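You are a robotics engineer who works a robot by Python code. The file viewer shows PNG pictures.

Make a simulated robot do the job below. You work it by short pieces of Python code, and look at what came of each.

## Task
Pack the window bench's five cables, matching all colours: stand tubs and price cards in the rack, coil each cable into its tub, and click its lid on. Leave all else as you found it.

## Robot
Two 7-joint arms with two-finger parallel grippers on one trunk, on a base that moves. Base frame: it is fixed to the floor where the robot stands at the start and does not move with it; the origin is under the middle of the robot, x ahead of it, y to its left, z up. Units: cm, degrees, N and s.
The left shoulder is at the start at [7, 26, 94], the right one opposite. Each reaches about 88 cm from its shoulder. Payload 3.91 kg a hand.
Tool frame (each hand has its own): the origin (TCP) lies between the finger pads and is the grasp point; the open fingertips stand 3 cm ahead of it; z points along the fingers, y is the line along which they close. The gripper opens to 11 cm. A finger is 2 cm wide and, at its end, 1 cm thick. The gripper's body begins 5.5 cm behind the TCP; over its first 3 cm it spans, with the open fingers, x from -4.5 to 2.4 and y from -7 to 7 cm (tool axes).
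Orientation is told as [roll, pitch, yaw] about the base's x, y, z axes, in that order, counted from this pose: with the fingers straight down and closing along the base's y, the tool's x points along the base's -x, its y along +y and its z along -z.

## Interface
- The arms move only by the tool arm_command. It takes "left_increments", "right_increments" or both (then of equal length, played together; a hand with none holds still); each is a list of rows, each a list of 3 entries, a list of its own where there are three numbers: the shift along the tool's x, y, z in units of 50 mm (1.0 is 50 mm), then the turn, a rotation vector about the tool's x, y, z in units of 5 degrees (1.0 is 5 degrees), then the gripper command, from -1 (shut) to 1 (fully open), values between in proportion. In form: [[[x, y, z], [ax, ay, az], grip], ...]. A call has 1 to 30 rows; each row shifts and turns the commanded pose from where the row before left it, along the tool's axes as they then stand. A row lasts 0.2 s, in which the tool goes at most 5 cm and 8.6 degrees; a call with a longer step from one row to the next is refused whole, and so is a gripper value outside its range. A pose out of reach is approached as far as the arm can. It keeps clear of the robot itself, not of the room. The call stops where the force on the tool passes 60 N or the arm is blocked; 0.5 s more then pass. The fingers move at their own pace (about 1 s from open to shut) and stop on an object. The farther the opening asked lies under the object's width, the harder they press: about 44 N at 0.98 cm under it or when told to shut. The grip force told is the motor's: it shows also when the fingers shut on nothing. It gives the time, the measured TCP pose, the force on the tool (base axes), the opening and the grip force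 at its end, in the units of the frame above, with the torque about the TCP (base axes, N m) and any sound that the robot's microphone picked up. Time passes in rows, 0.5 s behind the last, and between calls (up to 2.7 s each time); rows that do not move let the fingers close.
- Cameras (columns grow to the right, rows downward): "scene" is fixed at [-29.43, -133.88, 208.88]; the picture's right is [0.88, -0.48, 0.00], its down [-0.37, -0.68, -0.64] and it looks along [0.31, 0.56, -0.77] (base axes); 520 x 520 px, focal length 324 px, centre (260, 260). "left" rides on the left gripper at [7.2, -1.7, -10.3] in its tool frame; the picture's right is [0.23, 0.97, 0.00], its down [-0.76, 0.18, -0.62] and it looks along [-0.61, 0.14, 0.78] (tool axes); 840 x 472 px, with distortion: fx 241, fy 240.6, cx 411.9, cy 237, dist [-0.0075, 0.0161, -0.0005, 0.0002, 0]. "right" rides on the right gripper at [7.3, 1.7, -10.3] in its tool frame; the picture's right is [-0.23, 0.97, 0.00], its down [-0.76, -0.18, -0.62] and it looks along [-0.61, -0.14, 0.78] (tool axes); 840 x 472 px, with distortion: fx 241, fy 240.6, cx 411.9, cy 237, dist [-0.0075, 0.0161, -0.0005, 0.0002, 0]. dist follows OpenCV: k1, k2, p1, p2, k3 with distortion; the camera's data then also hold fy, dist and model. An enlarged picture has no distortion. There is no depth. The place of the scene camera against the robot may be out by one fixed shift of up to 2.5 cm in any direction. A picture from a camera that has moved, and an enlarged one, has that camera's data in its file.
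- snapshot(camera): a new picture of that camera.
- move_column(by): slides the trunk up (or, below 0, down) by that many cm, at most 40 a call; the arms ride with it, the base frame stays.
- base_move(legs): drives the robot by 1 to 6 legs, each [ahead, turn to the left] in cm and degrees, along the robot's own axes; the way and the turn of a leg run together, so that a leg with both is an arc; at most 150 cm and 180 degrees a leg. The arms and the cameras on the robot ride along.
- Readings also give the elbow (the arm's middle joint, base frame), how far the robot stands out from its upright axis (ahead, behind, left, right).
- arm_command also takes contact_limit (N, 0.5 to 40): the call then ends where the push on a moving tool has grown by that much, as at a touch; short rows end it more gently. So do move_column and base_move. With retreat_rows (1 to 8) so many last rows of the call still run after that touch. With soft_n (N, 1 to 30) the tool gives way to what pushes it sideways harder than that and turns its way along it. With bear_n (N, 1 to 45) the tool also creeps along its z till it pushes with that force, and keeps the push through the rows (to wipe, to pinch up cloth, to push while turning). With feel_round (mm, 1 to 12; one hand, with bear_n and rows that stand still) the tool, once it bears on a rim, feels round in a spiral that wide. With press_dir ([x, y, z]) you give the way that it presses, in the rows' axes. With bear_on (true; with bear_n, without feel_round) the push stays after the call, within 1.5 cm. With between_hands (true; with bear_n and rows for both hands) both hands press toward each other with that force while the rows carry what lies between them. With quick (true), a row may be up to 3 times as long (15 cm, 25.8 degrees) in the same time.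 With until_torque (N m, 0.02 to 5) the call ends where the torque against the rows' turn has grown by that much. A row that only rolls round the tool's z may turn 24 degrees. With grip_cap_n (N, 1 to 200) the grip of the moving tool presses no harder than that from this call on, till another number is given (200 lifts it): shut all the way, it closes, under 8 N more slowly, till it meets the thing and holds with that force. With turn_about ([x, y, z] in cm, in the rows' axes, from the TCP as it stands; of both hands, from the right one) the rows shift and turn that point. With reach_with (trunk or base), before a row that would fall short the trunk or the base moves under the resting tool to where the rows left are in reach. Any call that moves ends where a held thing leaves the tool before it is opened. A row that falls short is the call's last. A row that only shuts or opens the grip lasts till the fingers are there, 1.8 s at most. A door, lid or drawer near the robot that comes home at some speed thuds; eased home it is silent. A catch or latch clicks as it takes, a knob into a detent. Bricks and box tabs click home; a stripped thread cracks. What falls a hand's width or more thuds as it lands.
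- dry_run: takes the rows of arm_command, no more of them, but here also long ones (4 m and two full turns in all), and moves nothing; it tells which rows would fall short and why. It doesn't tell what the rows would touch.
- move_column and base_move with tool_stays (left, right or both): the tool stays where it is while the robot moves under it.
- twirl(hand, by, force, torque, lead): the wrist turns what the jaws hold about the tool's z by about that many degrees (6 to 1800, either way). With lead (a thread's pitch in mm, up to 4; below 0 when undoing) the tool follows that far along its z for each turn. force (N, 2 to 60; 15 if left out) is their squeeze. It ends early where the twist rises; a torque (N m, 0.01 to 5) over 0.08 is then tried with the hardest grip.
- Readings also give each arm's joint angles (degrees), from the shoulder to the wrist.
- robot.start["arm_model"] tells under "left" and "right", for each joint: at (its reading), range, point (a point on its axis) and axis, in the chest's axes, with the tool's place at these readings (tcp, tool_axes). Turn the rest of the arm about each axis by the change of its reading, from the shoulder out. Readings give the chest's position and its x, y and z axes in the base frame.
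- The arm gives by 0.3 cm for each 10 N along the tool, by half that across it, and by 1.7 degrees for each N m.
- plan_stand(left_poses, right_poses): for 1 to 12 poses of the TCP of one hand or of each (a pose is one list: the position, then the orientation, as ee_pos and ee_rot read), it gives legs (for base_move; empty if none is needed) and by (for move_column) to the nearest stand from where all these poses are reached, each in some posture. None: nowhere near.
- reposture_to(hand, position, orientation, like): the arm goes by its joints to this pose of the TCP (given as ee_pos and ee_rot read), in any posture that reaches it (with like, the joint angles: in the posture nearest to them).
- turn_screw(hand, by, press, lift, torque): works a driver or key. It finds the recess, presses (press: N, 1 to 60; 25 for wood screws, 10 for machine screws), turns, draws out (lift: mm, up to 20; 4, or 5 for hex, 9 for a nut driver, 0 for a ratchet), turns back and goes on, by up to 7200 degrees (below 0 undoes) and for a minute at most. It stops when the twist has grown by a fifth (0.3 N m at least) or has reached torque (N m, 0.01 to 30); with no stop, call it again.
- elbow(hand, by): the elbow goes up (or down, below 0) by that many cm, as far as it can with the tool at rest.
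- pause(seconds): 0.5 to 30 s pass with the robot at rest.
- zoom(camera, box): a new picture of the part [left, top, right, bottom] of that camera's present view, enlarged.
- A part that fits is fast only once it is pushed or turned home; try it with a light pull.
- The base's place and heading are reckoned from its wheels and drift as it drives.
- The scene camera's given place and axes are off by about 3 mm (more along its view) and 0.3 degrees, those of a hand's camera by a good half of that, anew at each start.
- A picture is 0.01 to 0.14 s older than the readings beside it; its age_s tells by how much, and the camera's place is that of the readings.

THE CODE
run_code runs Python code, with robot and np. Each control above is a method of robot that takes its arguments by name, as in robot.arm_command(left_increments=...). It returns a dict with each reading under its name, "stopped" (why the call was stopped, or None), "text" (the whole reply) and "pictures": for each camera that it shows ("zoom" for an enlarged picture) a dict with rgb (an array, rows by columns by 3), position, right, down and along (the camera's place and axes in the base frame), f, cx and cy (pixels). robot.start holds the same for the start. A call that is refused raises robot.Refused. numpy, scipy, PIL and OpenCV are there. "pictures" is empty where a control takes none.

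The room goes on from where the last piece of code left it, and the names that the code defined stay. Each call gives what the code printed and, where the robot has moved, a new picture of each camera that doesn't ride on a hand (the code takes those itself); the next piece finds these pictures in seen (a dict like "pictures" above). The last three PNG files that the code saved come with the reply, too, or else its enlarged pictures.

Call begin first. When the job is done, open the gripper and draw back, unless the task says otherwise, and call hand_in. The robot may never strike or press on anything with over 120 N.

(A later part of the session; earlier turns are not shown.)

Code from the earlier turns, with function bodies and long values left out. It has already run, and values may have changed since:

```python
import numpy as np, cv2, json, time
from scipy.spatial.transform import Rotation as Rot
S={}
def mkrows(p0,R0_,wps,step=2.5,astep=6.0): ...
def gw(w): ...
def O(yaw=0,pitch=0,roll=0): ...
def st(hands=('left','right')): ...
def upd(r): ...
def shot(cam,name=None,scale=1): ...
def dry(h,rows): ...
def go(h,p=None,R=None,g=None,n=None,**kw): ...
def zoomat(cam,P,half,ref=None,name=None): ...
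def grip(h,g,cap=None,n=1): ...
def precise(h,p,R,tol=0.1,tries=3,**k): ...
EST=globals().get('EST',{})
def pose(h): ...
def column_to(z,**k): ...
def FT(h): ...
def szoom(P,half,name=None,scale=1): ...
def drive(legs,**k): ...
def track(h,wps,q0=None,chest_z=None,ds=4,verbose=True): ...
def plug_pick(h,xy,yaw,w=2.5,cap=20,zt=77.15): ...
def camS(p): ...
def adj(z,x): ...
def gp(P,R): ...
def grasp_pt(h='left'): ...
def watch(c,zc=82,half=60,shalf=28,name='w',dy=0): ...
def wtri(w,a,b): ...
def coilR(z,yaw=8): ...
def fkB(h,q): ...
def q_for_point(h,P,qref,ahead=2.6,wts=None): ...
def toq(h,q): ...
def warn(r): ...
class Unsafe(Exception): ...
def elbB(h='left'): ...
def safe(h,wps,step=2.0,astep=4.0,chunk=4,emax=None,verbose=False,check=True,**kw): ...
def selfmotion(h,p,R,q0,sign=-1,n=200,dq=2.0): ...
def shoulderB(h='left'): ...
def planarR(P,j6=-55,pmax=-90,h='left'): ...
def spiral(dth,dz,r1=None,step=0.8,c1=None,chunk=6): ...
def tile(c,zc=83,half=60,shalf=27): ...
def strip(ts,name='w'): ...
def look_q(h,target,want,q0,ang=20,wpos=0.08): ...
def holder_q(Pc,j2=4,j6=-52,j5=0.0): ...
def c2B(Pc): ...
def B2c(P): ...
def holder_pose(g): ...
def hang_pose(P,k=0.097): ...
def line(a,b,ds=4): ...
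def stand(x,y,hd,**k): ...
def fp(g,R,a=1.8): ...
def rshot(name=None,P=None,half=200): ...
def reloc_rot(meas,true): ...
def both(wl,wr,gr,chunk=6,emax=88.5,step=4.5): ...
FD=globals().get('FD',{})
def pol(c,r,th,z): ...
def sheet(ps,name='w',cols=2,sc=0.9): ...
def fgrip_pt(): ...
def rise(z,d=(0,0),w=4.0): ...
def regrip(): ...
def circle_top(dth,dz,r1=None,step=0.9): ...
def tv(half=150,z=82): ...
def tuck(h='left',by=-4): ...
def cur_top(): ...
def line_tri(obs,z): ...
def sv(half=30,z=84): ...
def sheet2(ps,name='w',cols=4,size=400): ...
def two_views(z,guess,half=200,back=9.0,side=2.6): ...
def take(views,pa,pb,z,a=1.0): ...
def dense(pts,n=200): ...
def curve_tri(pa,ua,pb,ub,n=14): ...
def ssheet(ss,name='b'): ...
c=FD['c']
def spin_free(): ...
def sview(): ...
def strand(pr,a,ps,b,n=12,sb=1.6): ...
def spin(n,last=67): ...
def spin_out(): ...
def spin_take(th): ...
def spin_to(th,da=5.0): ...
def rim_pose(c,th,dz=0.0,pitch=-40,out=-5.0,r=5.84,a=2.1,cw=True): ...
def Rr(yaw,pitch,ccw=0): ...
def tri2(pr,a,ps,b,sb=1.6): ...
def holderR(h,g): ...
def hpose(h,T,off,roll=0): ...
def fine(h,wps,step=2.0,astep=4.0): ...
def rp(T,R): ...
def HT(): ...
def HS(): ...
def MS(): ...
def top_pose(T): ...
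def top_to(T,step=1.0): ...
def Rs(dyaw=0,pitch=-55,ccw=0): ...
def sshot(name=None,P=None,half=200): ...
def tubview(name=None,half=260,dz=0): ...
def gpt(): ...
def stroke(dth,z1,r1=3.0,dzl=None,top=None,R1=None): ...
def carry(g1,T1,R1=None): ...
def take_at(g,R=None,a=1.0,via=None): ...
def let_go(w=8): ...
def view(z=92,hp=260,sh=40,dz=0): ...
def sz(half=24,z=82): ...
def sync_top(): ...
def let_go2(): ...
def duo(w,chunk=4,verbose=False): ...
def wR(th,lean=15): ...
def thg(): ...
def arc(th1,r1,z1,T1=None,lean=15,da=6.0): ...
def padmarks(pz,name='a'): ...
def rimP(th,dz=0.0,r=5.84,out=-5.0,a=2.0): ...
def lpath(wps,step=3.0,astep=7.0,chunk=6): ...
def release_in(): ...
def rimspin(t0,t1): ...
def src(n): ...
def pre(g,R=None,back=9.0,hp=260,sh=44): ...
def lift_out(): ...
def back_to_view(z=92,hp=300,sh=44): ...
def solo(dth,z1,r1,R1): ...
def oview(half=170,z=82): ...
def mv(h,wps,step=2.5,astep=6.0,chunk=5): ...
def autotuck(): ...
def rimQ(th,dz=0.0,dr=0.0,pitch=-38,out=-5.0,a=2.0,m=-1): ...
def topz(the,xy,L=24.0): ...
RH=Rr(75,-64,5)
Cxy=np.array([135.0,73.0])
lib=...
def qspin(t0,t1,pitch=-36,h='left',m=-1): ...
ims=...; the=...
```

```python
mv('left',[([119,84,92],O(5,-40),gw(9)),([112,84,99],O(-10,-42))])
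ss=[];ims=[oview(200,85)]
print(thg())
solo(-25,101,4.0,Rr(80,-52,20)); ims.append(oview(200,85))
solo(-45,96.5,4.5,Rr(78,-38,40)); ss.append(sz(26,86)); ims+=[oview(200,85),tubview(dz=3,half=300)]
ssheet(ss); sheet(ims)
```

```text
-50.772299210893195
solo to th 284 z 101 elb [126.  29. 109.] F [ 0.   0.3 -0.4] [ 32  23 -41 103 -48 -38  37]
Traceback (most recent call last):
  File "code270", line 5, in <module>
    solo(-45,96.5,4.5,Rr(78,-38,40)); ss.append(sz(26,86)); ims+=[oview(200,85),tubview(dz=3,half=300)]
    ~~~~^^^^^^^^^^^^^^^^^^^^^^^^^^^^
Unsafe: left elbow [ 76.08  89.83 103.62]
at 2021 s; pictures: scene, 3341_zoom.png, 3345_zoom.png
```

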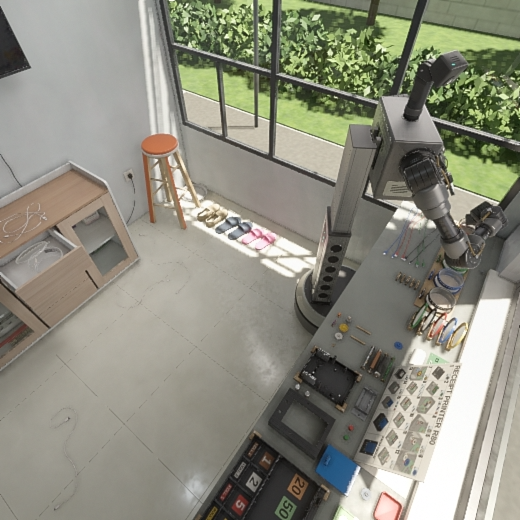

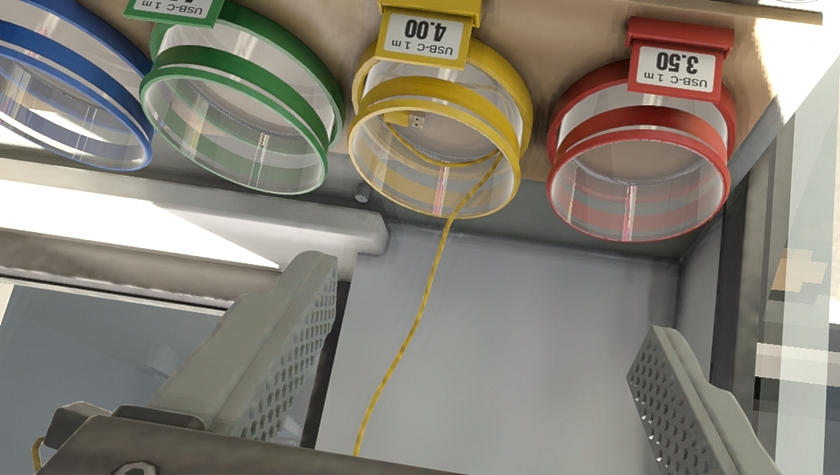

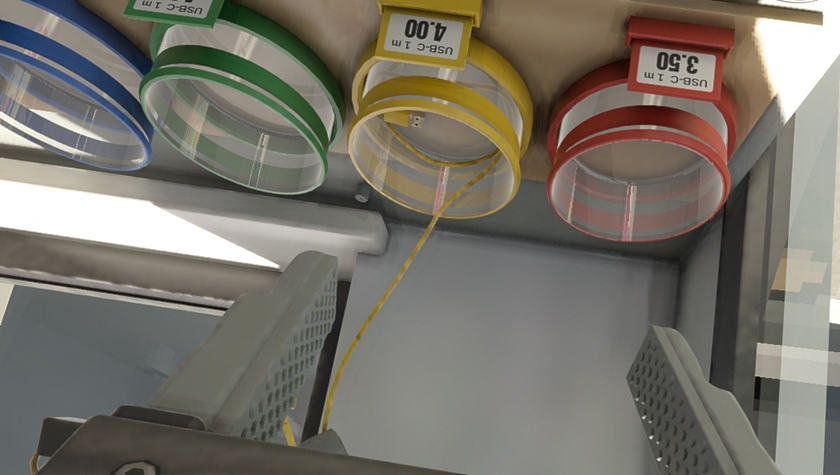

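```python
safe('left',[([112,80,97],O(0,-42))],step=2,astep=4,emax=90.5); FD['stuck']=0; autotuck(); print(elbB())
ss=[];ims=[]
solo(239-thg()%360,96.5,4.5,Rr(78,-38,40)); ss.append(sz(26,86)); ims+=[oview(200,85),tubview(dz=3,half=300)]
solo(-35,92,4.5,Rr(70,-34,35)); ss.append(sz(26,86)); ims+=[oview(200,85),tubview(dz=2,half=300)]
ssheet(ss); sheet(ims)
```

```text
[ 73.07  84.48 101.46]
solo to th 239 z 96.5 elb [127.  32. 111.] F [-0.9 -0.1  0.4] [ 39  19 -51  99 -60 -48  34]
solo to th 204 z 92 elb [124.  35. 108.] F [-0.8  0.2  0.2] [ 35  13 -53  92 -52 -56  36]
at 2027 s; pictures: scene, b.png, w.png
```

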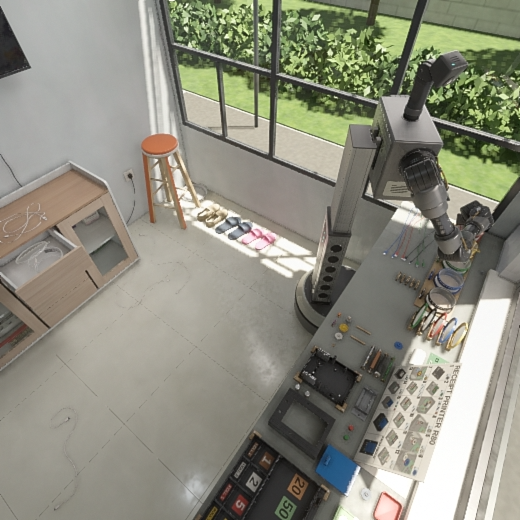

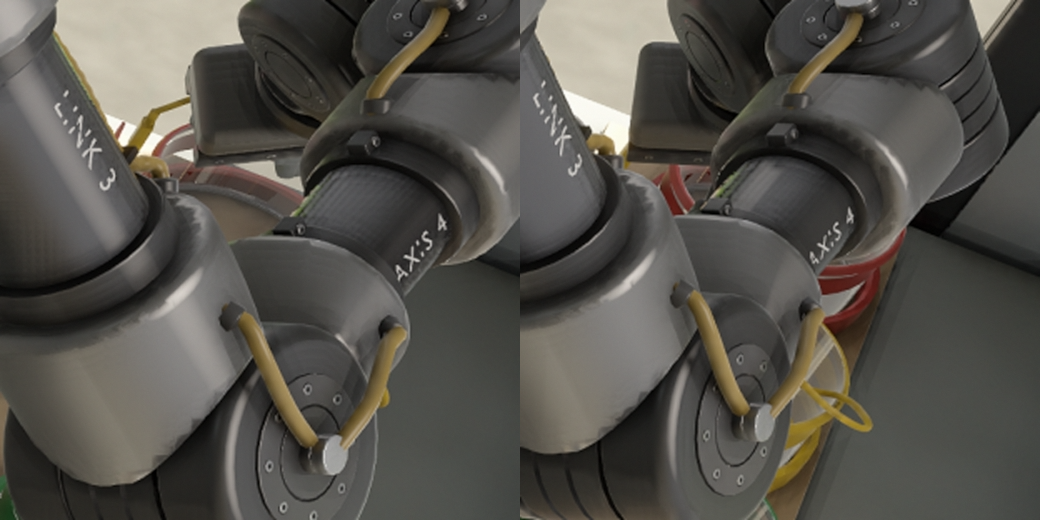

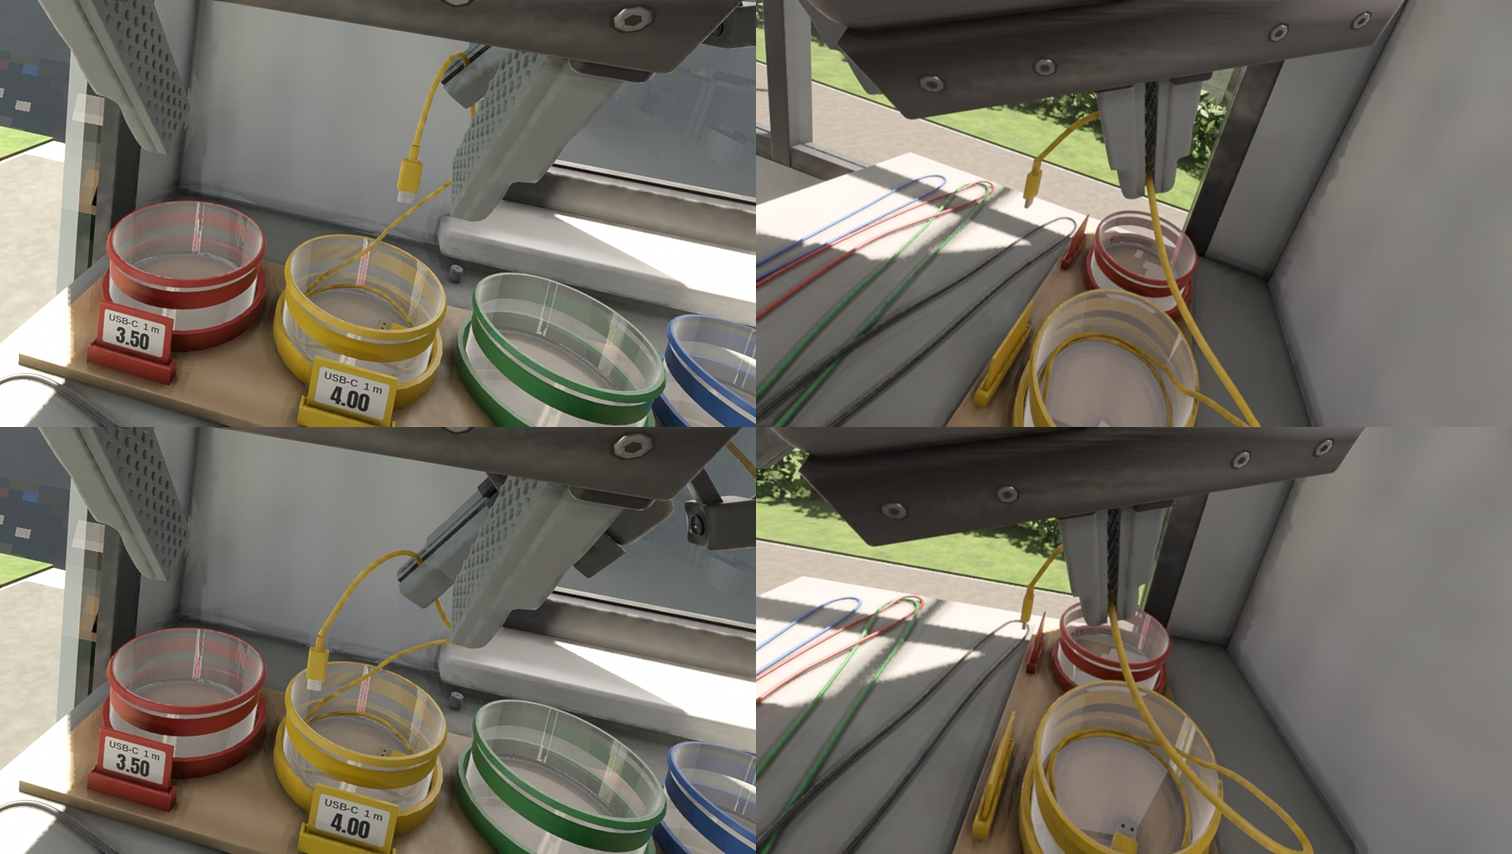

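```python
ss=[];ims=[]
solo(-35,90.5,5.5,Rr(58,-32,5)); ss.append(sz(26,84)); ims+=[oview(200,84),tubview(dz=1,half=320)]
solo(-35,88.5,6.5,Rr(52,-28,-25)); ss.append(sz(26,84)); ims+=[oview(200,84),tubview(dz=0,half=320)]
ssheet(ss); sheet(ims)
```

```text
solo to th 169 z 90.5 elb [119.  39. 105.] F [-0.   0.1  0.4] [ 28   4 -49  88 -34 -70  54]
solo to th 134 z 88.5 elb [116.  44. 106.] F [ 0.3  0.6 -0.4] [ 28  -5 -46  75 -15 -72  67]
at 2034 s; pictures: scene, b.png, w.png
```

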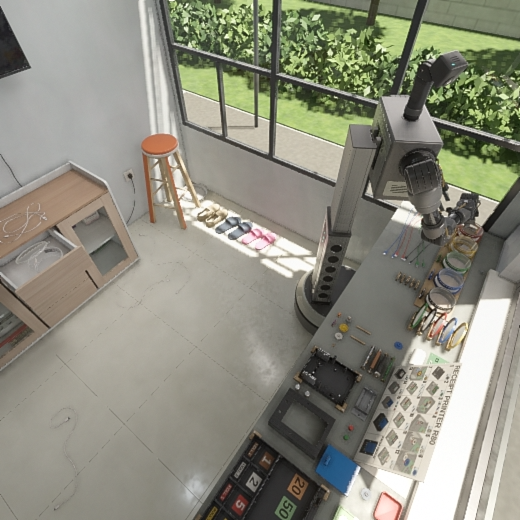

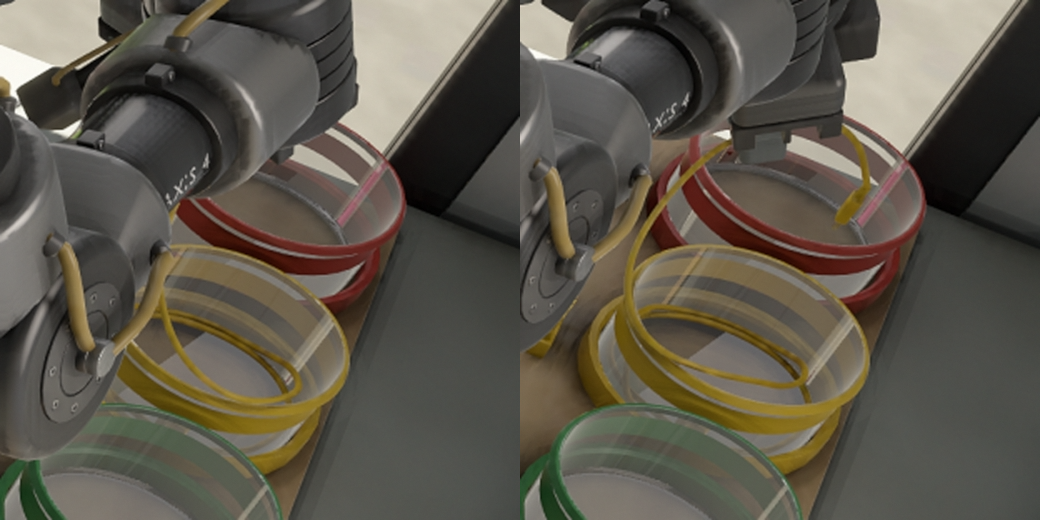

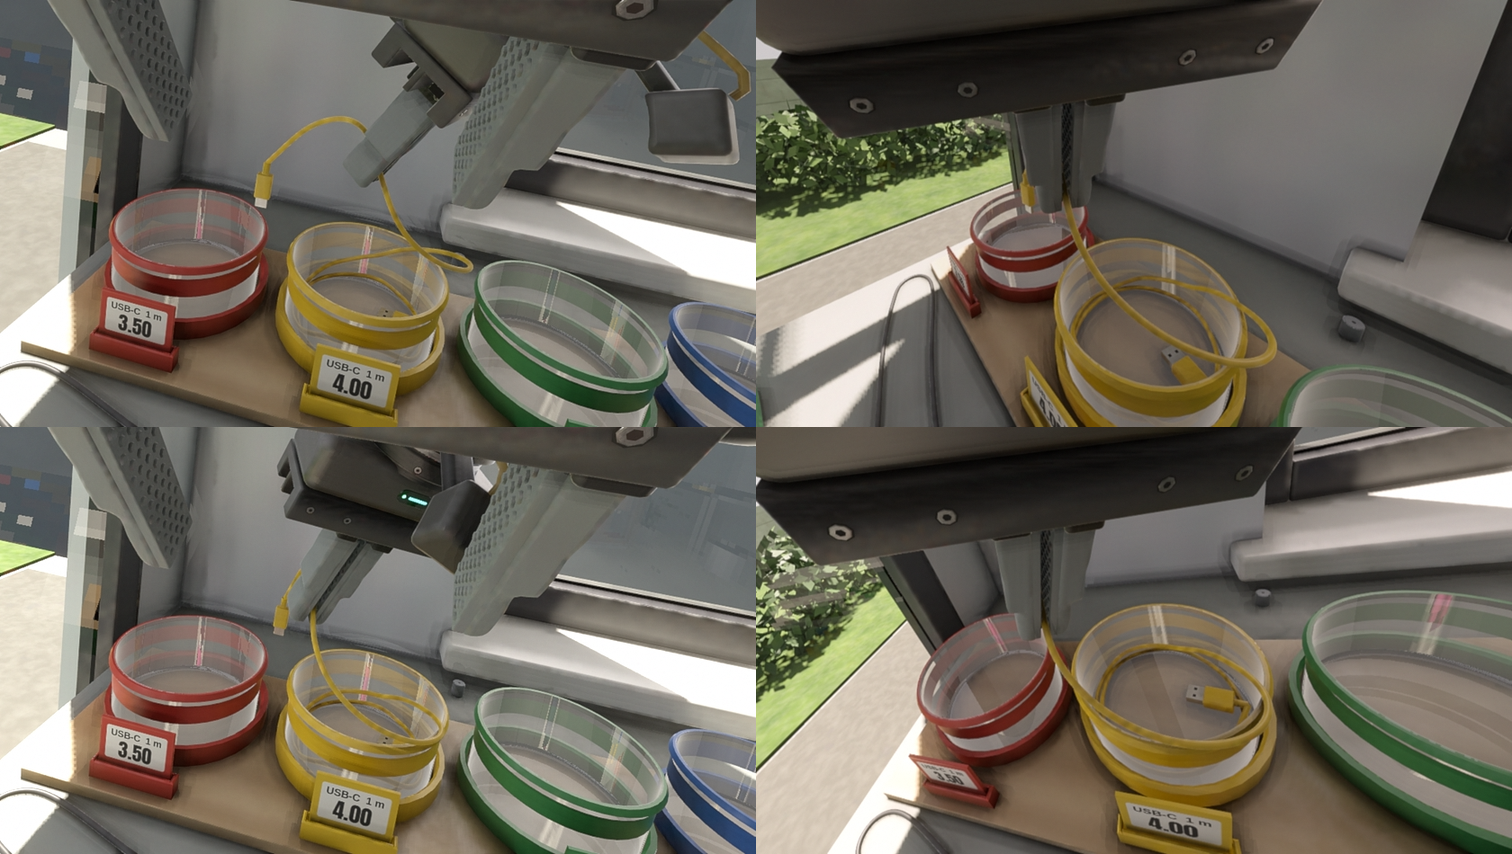

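```python
ss=[];ims=[]
solo(-25,85.5,4.8,Rr(50,-22,-55)); ss.append(sz(22,82)); ims+=[oview(160,82),tubview(dz=-1,half=300)]
solo(-12,82.5,3.6,Rr(45,-20,-65)); ss.append(sz(22,82)); ims+=[oview(160,82),tubview(dz=-1,half=300)]
ssheet(ss); sheet(ims)
```

```text
solo to th 109 z 85.5 elb [114.  47. 107.] F [-0.1 -0.6  0.1] [ 28 -11 -36  62  -4 -70  77]
solo to th 97 z 82.5 elb [114.  48. 107.] F [ 0.4 -0.8 -0.1] [ 29 -12 -35  54  -1 -66  89]
at 2040 s; pictures: scene, b.png, w.png
```

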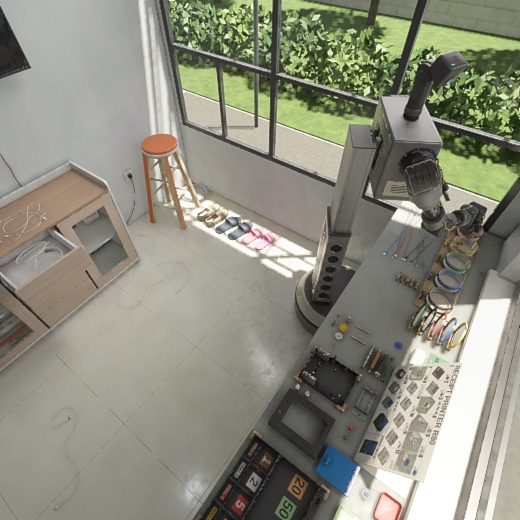

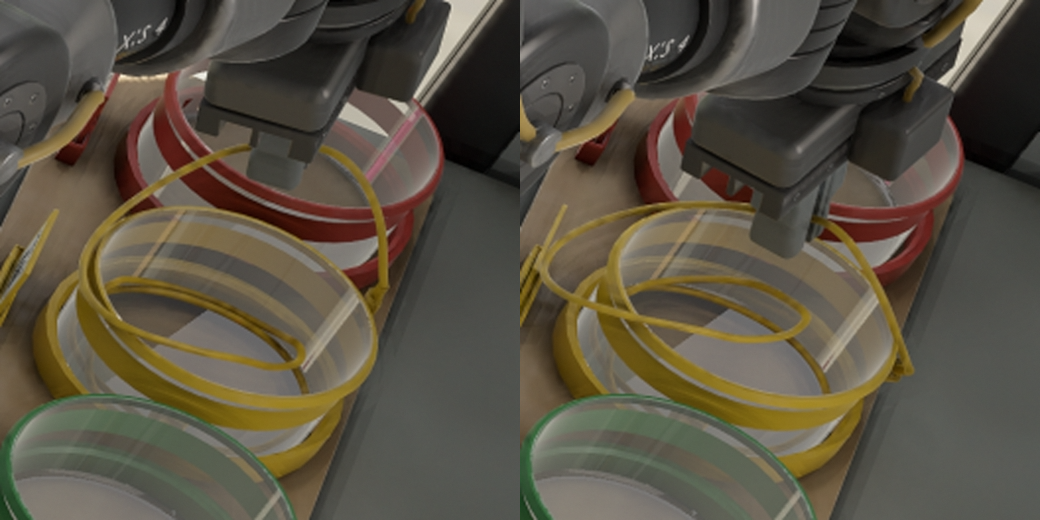

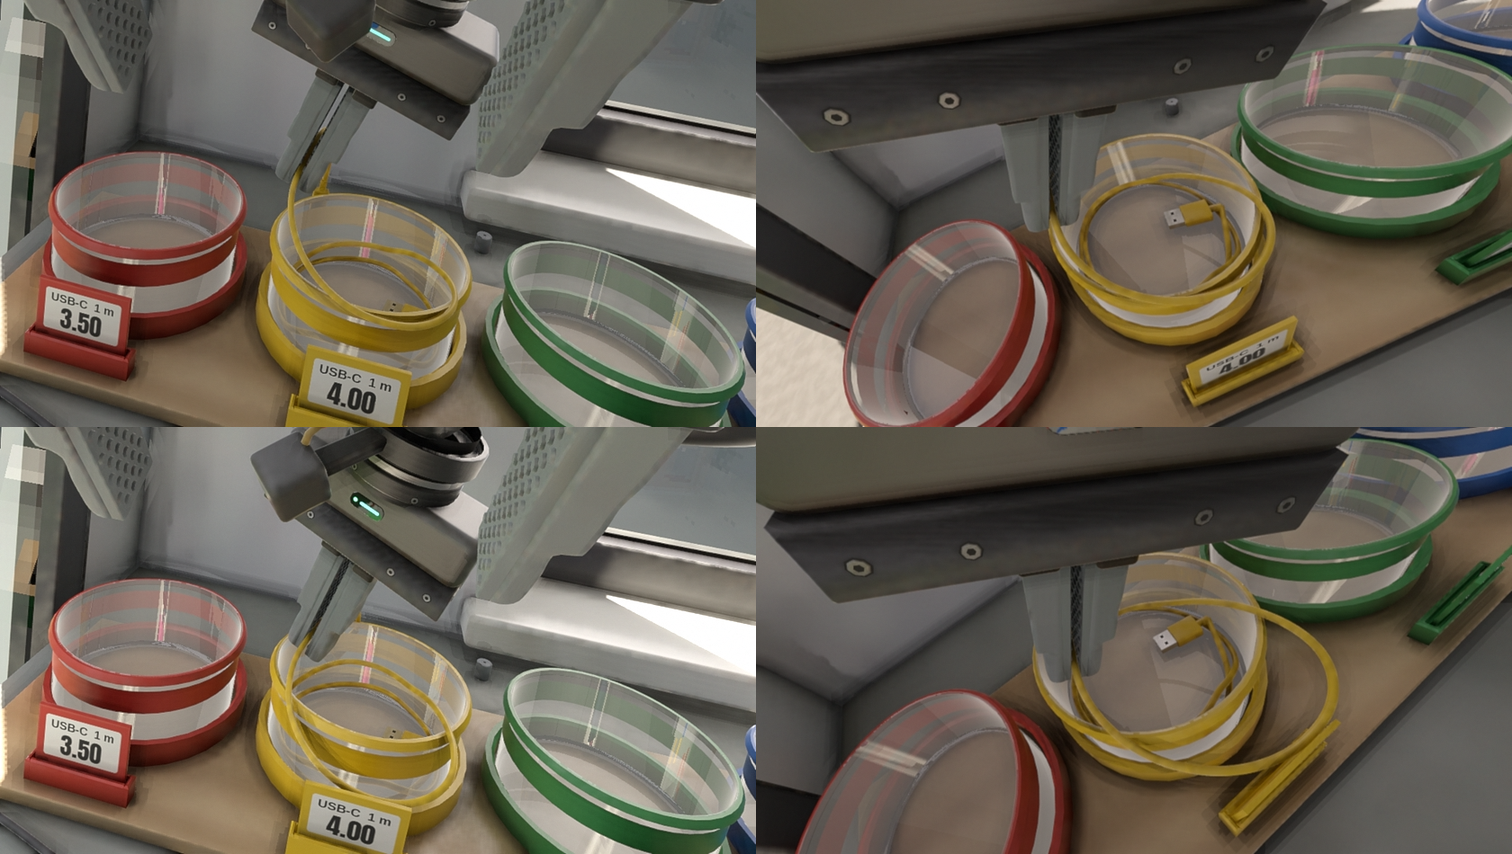

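```python
ss=[];ims=[]
solo(-10,85.5,4.8,Rr(50,-16,-52)); ss.append(sz(22,82)); ims+=[oview(160,82),tubview(dz=-1,half=300)]
solo(-32,84.0,4.2,Rr(45,-14,-70)); ss.append(sz(22,82)); ims+=[oview(160,82),tubview(dz=-1,half=300)]
ssheet(ss); sheet(ims)
```

```text
solo to th 87 z 85.5 elb [116.  49. 109.] F [ 0.4  0.2 -1. ] [ 34 -13 -31  53 -12 -72  78]
solo to th 56 z 84.0 elb [116.  50. 110.] F [-0.1  0.3 -0.6] [ 36 -14 -27  46  -5 -70  91]
at 2045 s; pictures: scene, b.png, w.png
```

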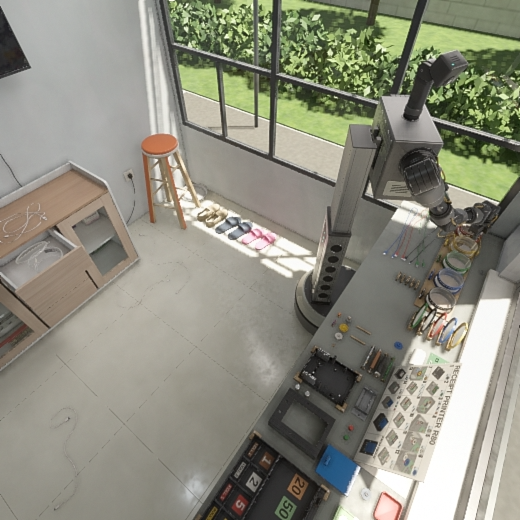

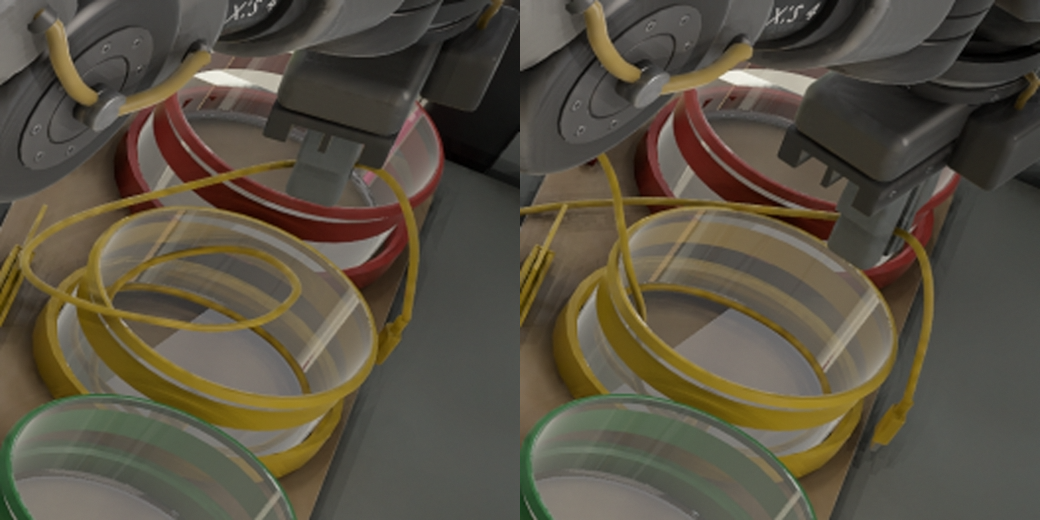

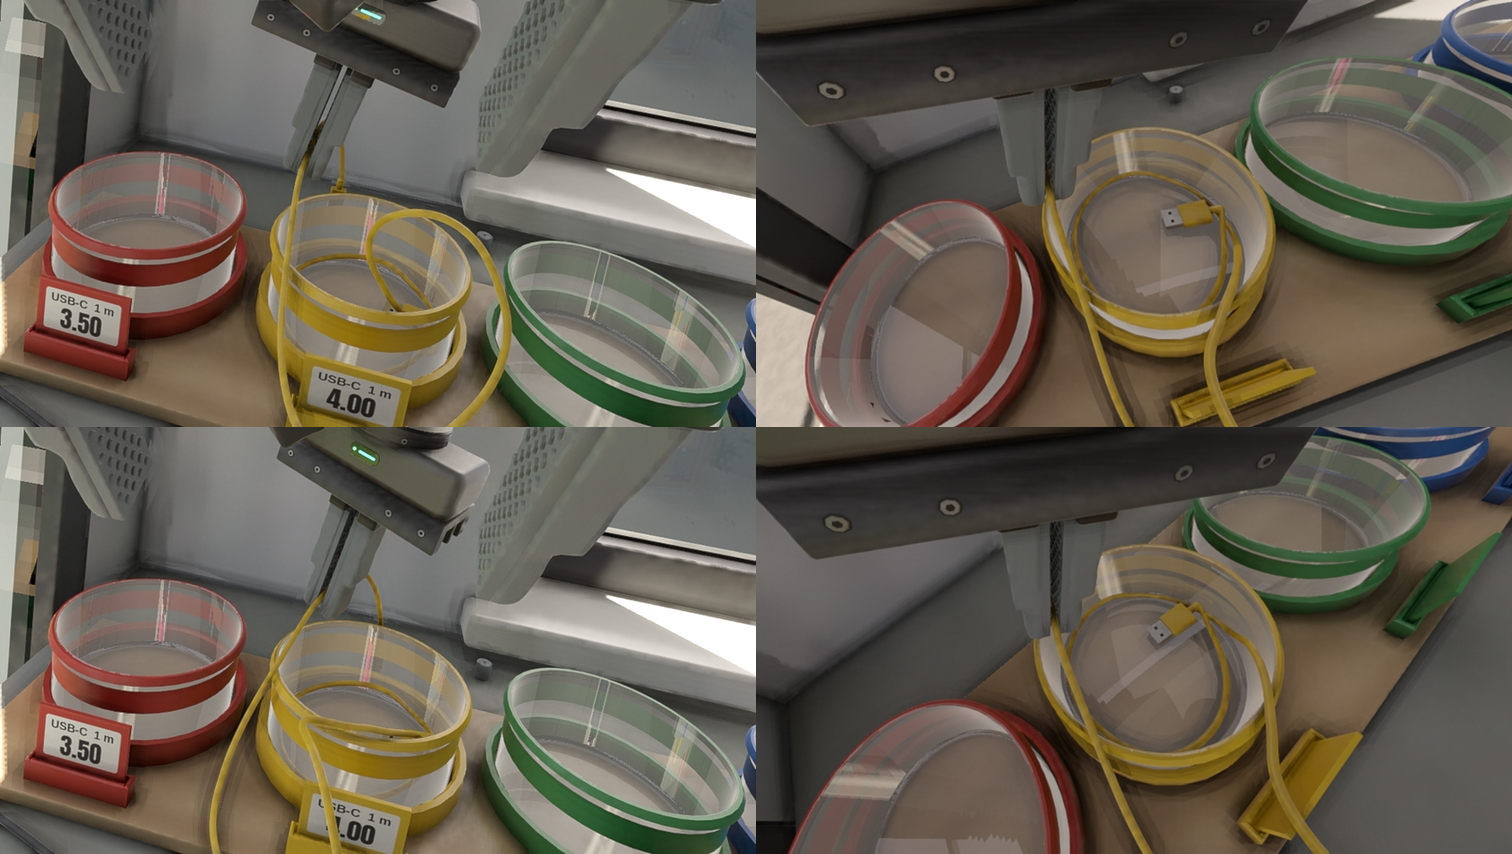

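```python
a=zoomat('left',[124,78,80],330); b=shot('right'); sheet([a,b]); s=szoom([124,77,80],30,'c',1.6)
```

```text
at 2045 s; pictures: w.png, c.png
```

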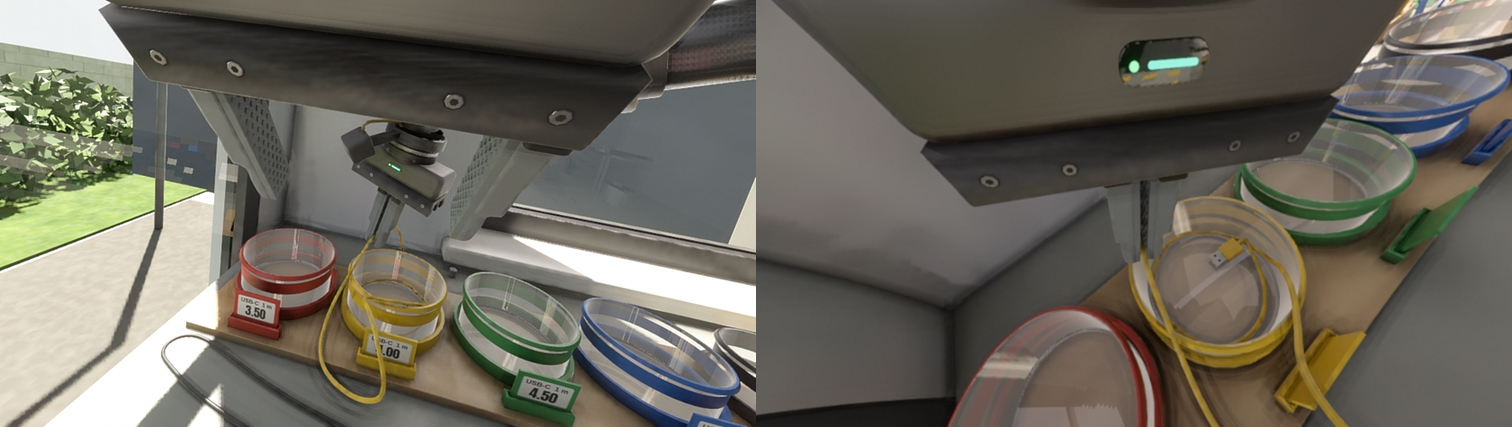

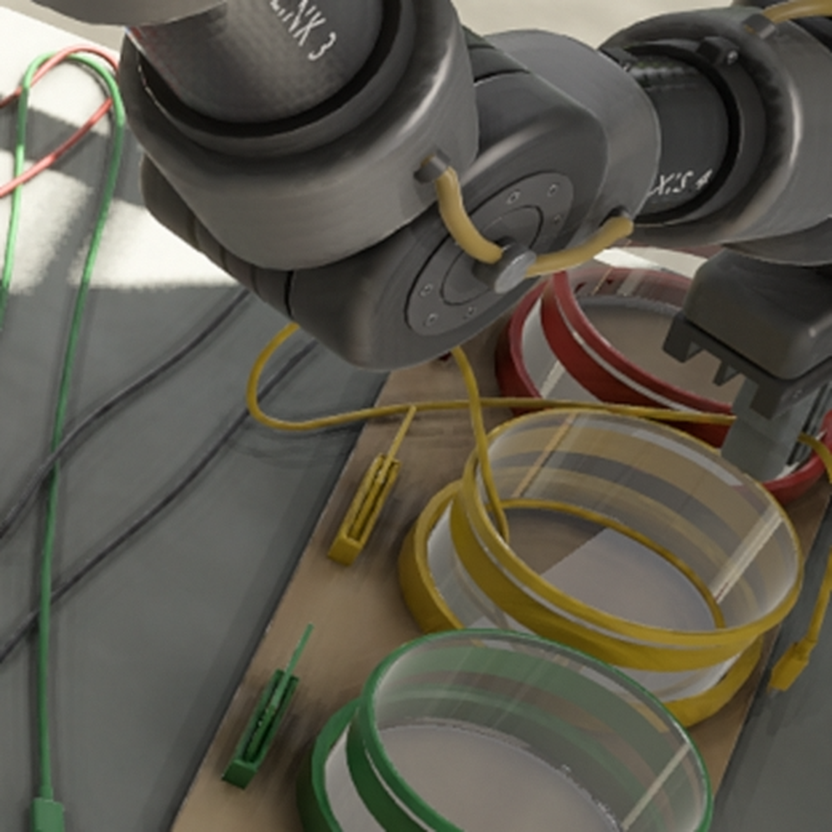

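```python
ss=[];ims=[]
for g,R in (([132,80,92],Rr(48,-28,-50)),([130,79,101],Rr(52,-45,-25)),([130,77,110],Rr(58,-60,-5))):
    mv('right',[(fp(g,R,1.3),R)],step=1.2,astep=4); ss.append(szoom([128,77,90],34)); ims.append(zoomat('left',[128,77,86],330)); print(FT('right')[0].round(1))
ssheet(ss); sheet(ims)
```

```text
[ 0.3 -0.4 -0.4]
[ 0.6 -0.3 -0.3]
[0.  0.  0.1]
at 2054 s; pictures: scene, b.png, w.png
```

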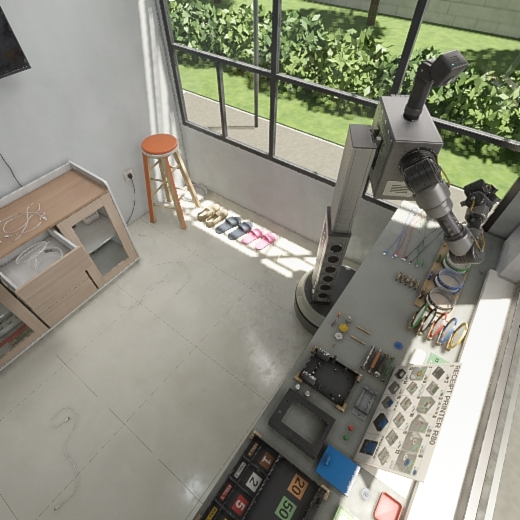

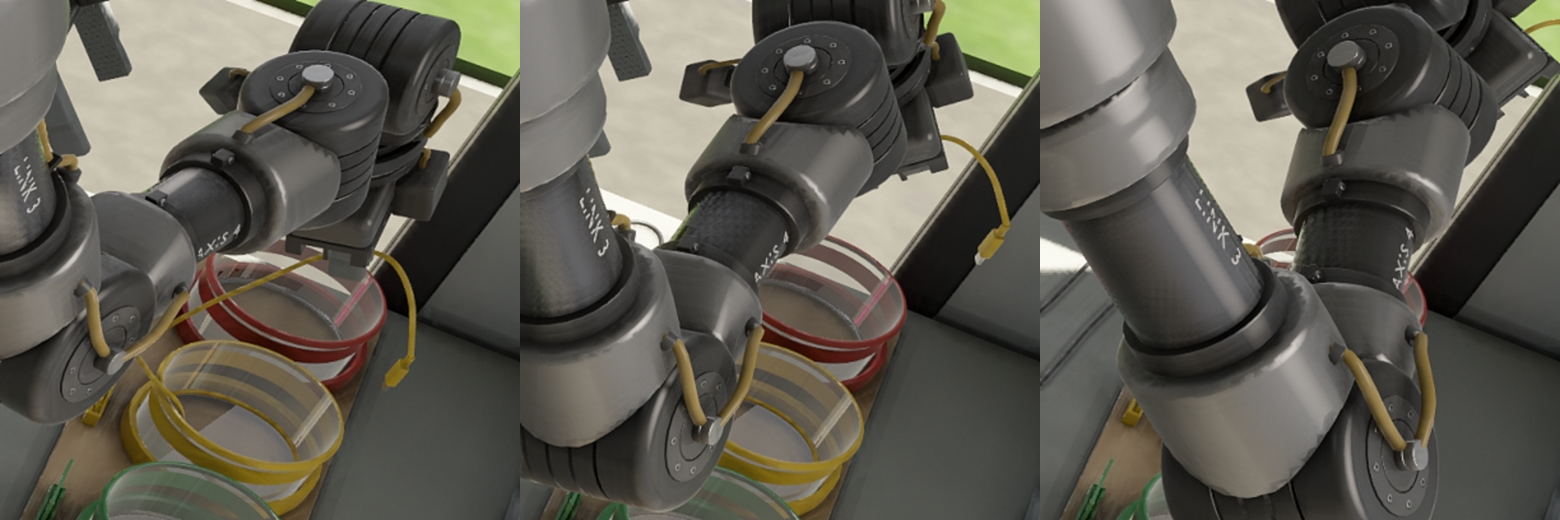

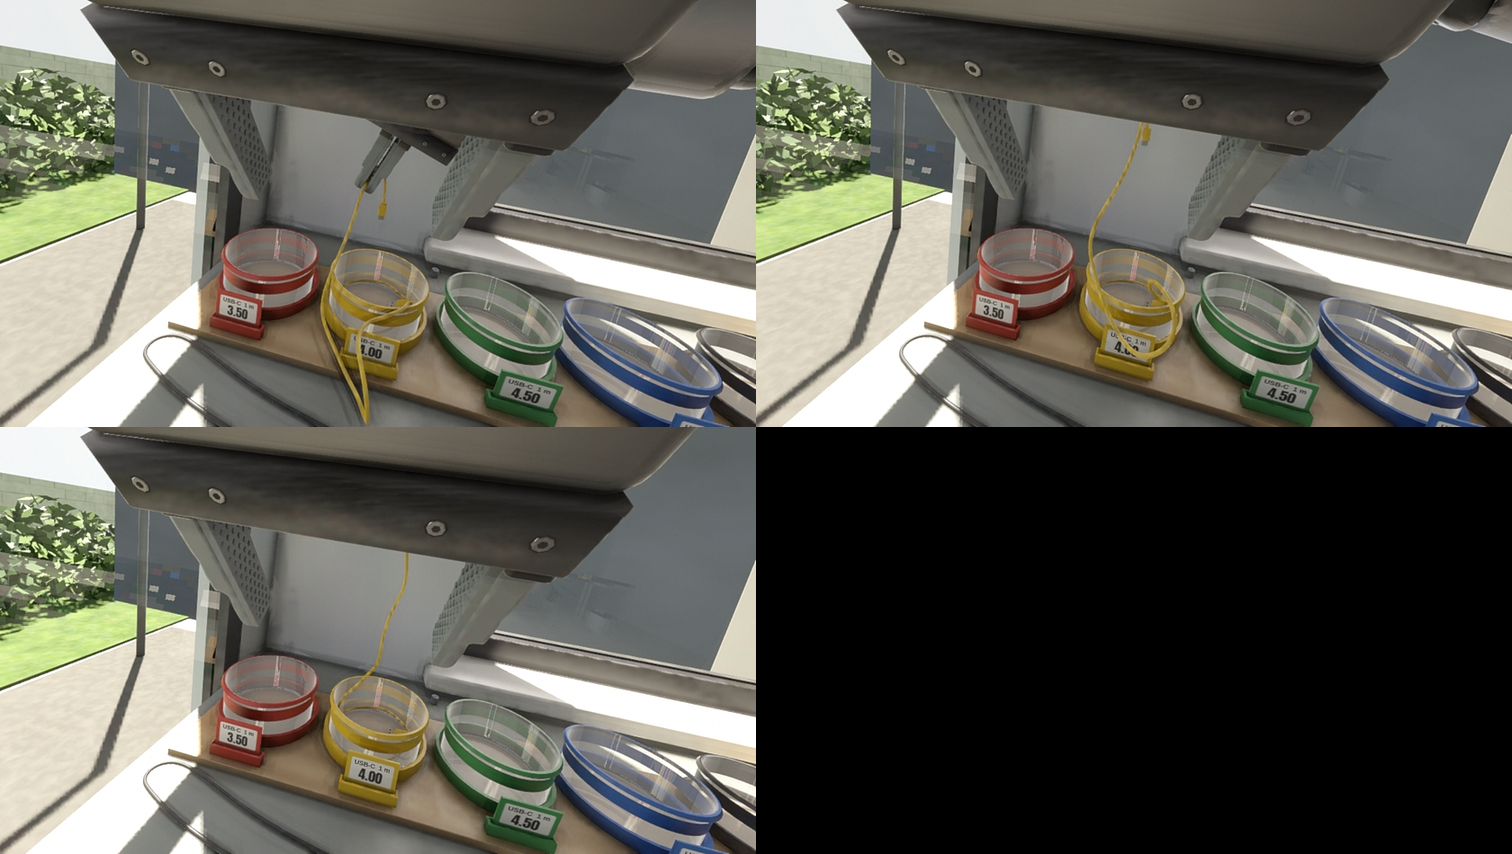

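```python
ims=[oview(130,80)]
mv('right',[(fp([133,76,107],Rr(70,-62,0),1.3),Rr(70,-62,0)),(fp([133.5,74.5,103.8],RH,1.3),RH)],step=1.0,astep=4); ims.append(oview(130,80))
solo(-25,101,4.0,Rr(80,-52,20)); ims.append(oview(130,80))
solo(-45,97,4.5,Rr(78,-38,35)); ims+=[oview(130,80),tubview(dz=0,half=320)]
sheet(ims)
```

```text
solo to th 278 z 101 elb [132.  27. 116.] F [-0.2 -0.6 -0.6] [ 47  32 -68 104 -32 -34  48]
solo to th 234 z 97 elb [133.  33. 117.] F [0.4 0.  0.5] [ 54  24 -75 101 -48 -41  52]
at 2064 s; pictures: scene, w.png
```

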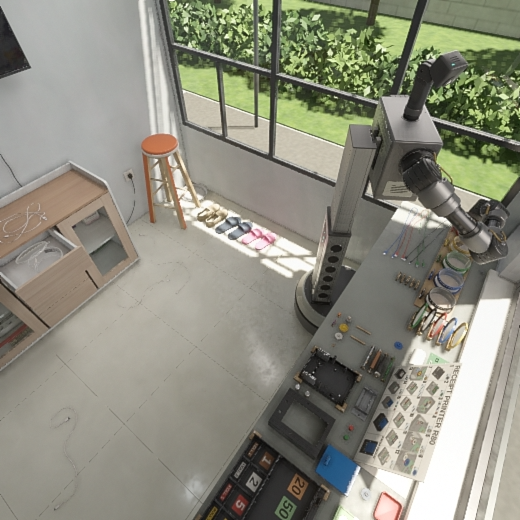

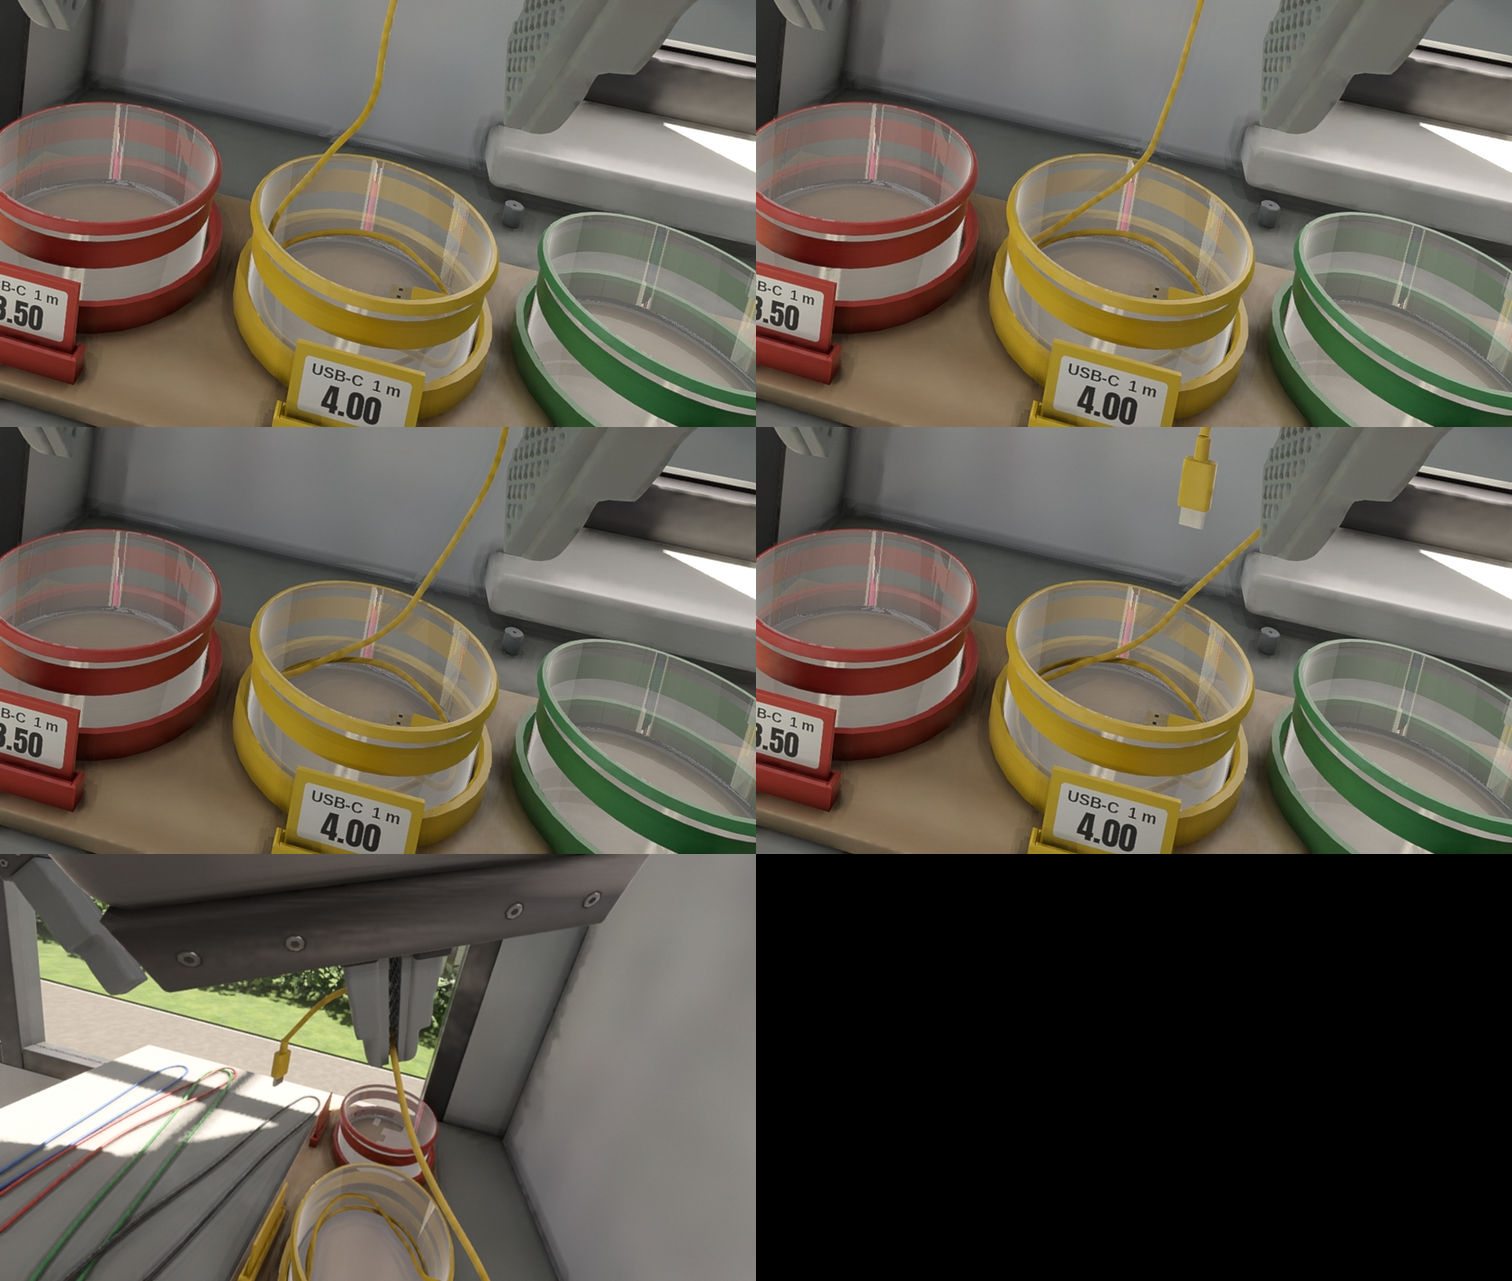

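```python
ims=[];ss=[]
solo(-35,93,4.8,Rr(70,-32,35))
solo(-35,90.5,5.3,Rr(60,-26,15)); ims+=[oview(150,82),tubview(dz=-1,half=300)]; ss.append(sz(22,82))
solo(-35,88.0,5.3,Rr(58,-18,-12)); ims+=[oview(150,82),tubview(dz=-1,half=300)]; ss.append(sz(22,82))
ssheet(ss); sheet(ims); tuck('right',-3)
```

```text
solo to th 198 z 93 elb [131.  38. 116.] F [0.9 0.8 0.1] [ 52  16 -77  93 -53 -48  61]
solo to th 163 z 90.5 elb [127.  43. 113.] F [-0.2  0.8 -0.7] [ 48   6 -69  79 -59 -55  85]
solo to th 128 z 88.0 elb [124.  48. 114.] F [ 0.6 -0.3  0.4] [ 47  -4 -57  57 -59 -56  97]
  tuck right [123.7  48.2 113.8] -> [120.6  47.3 111.4] [ 41  -6 -45  59 -53 -66  82]
at 2074 s; pictures: scene, b.png, w.png
```

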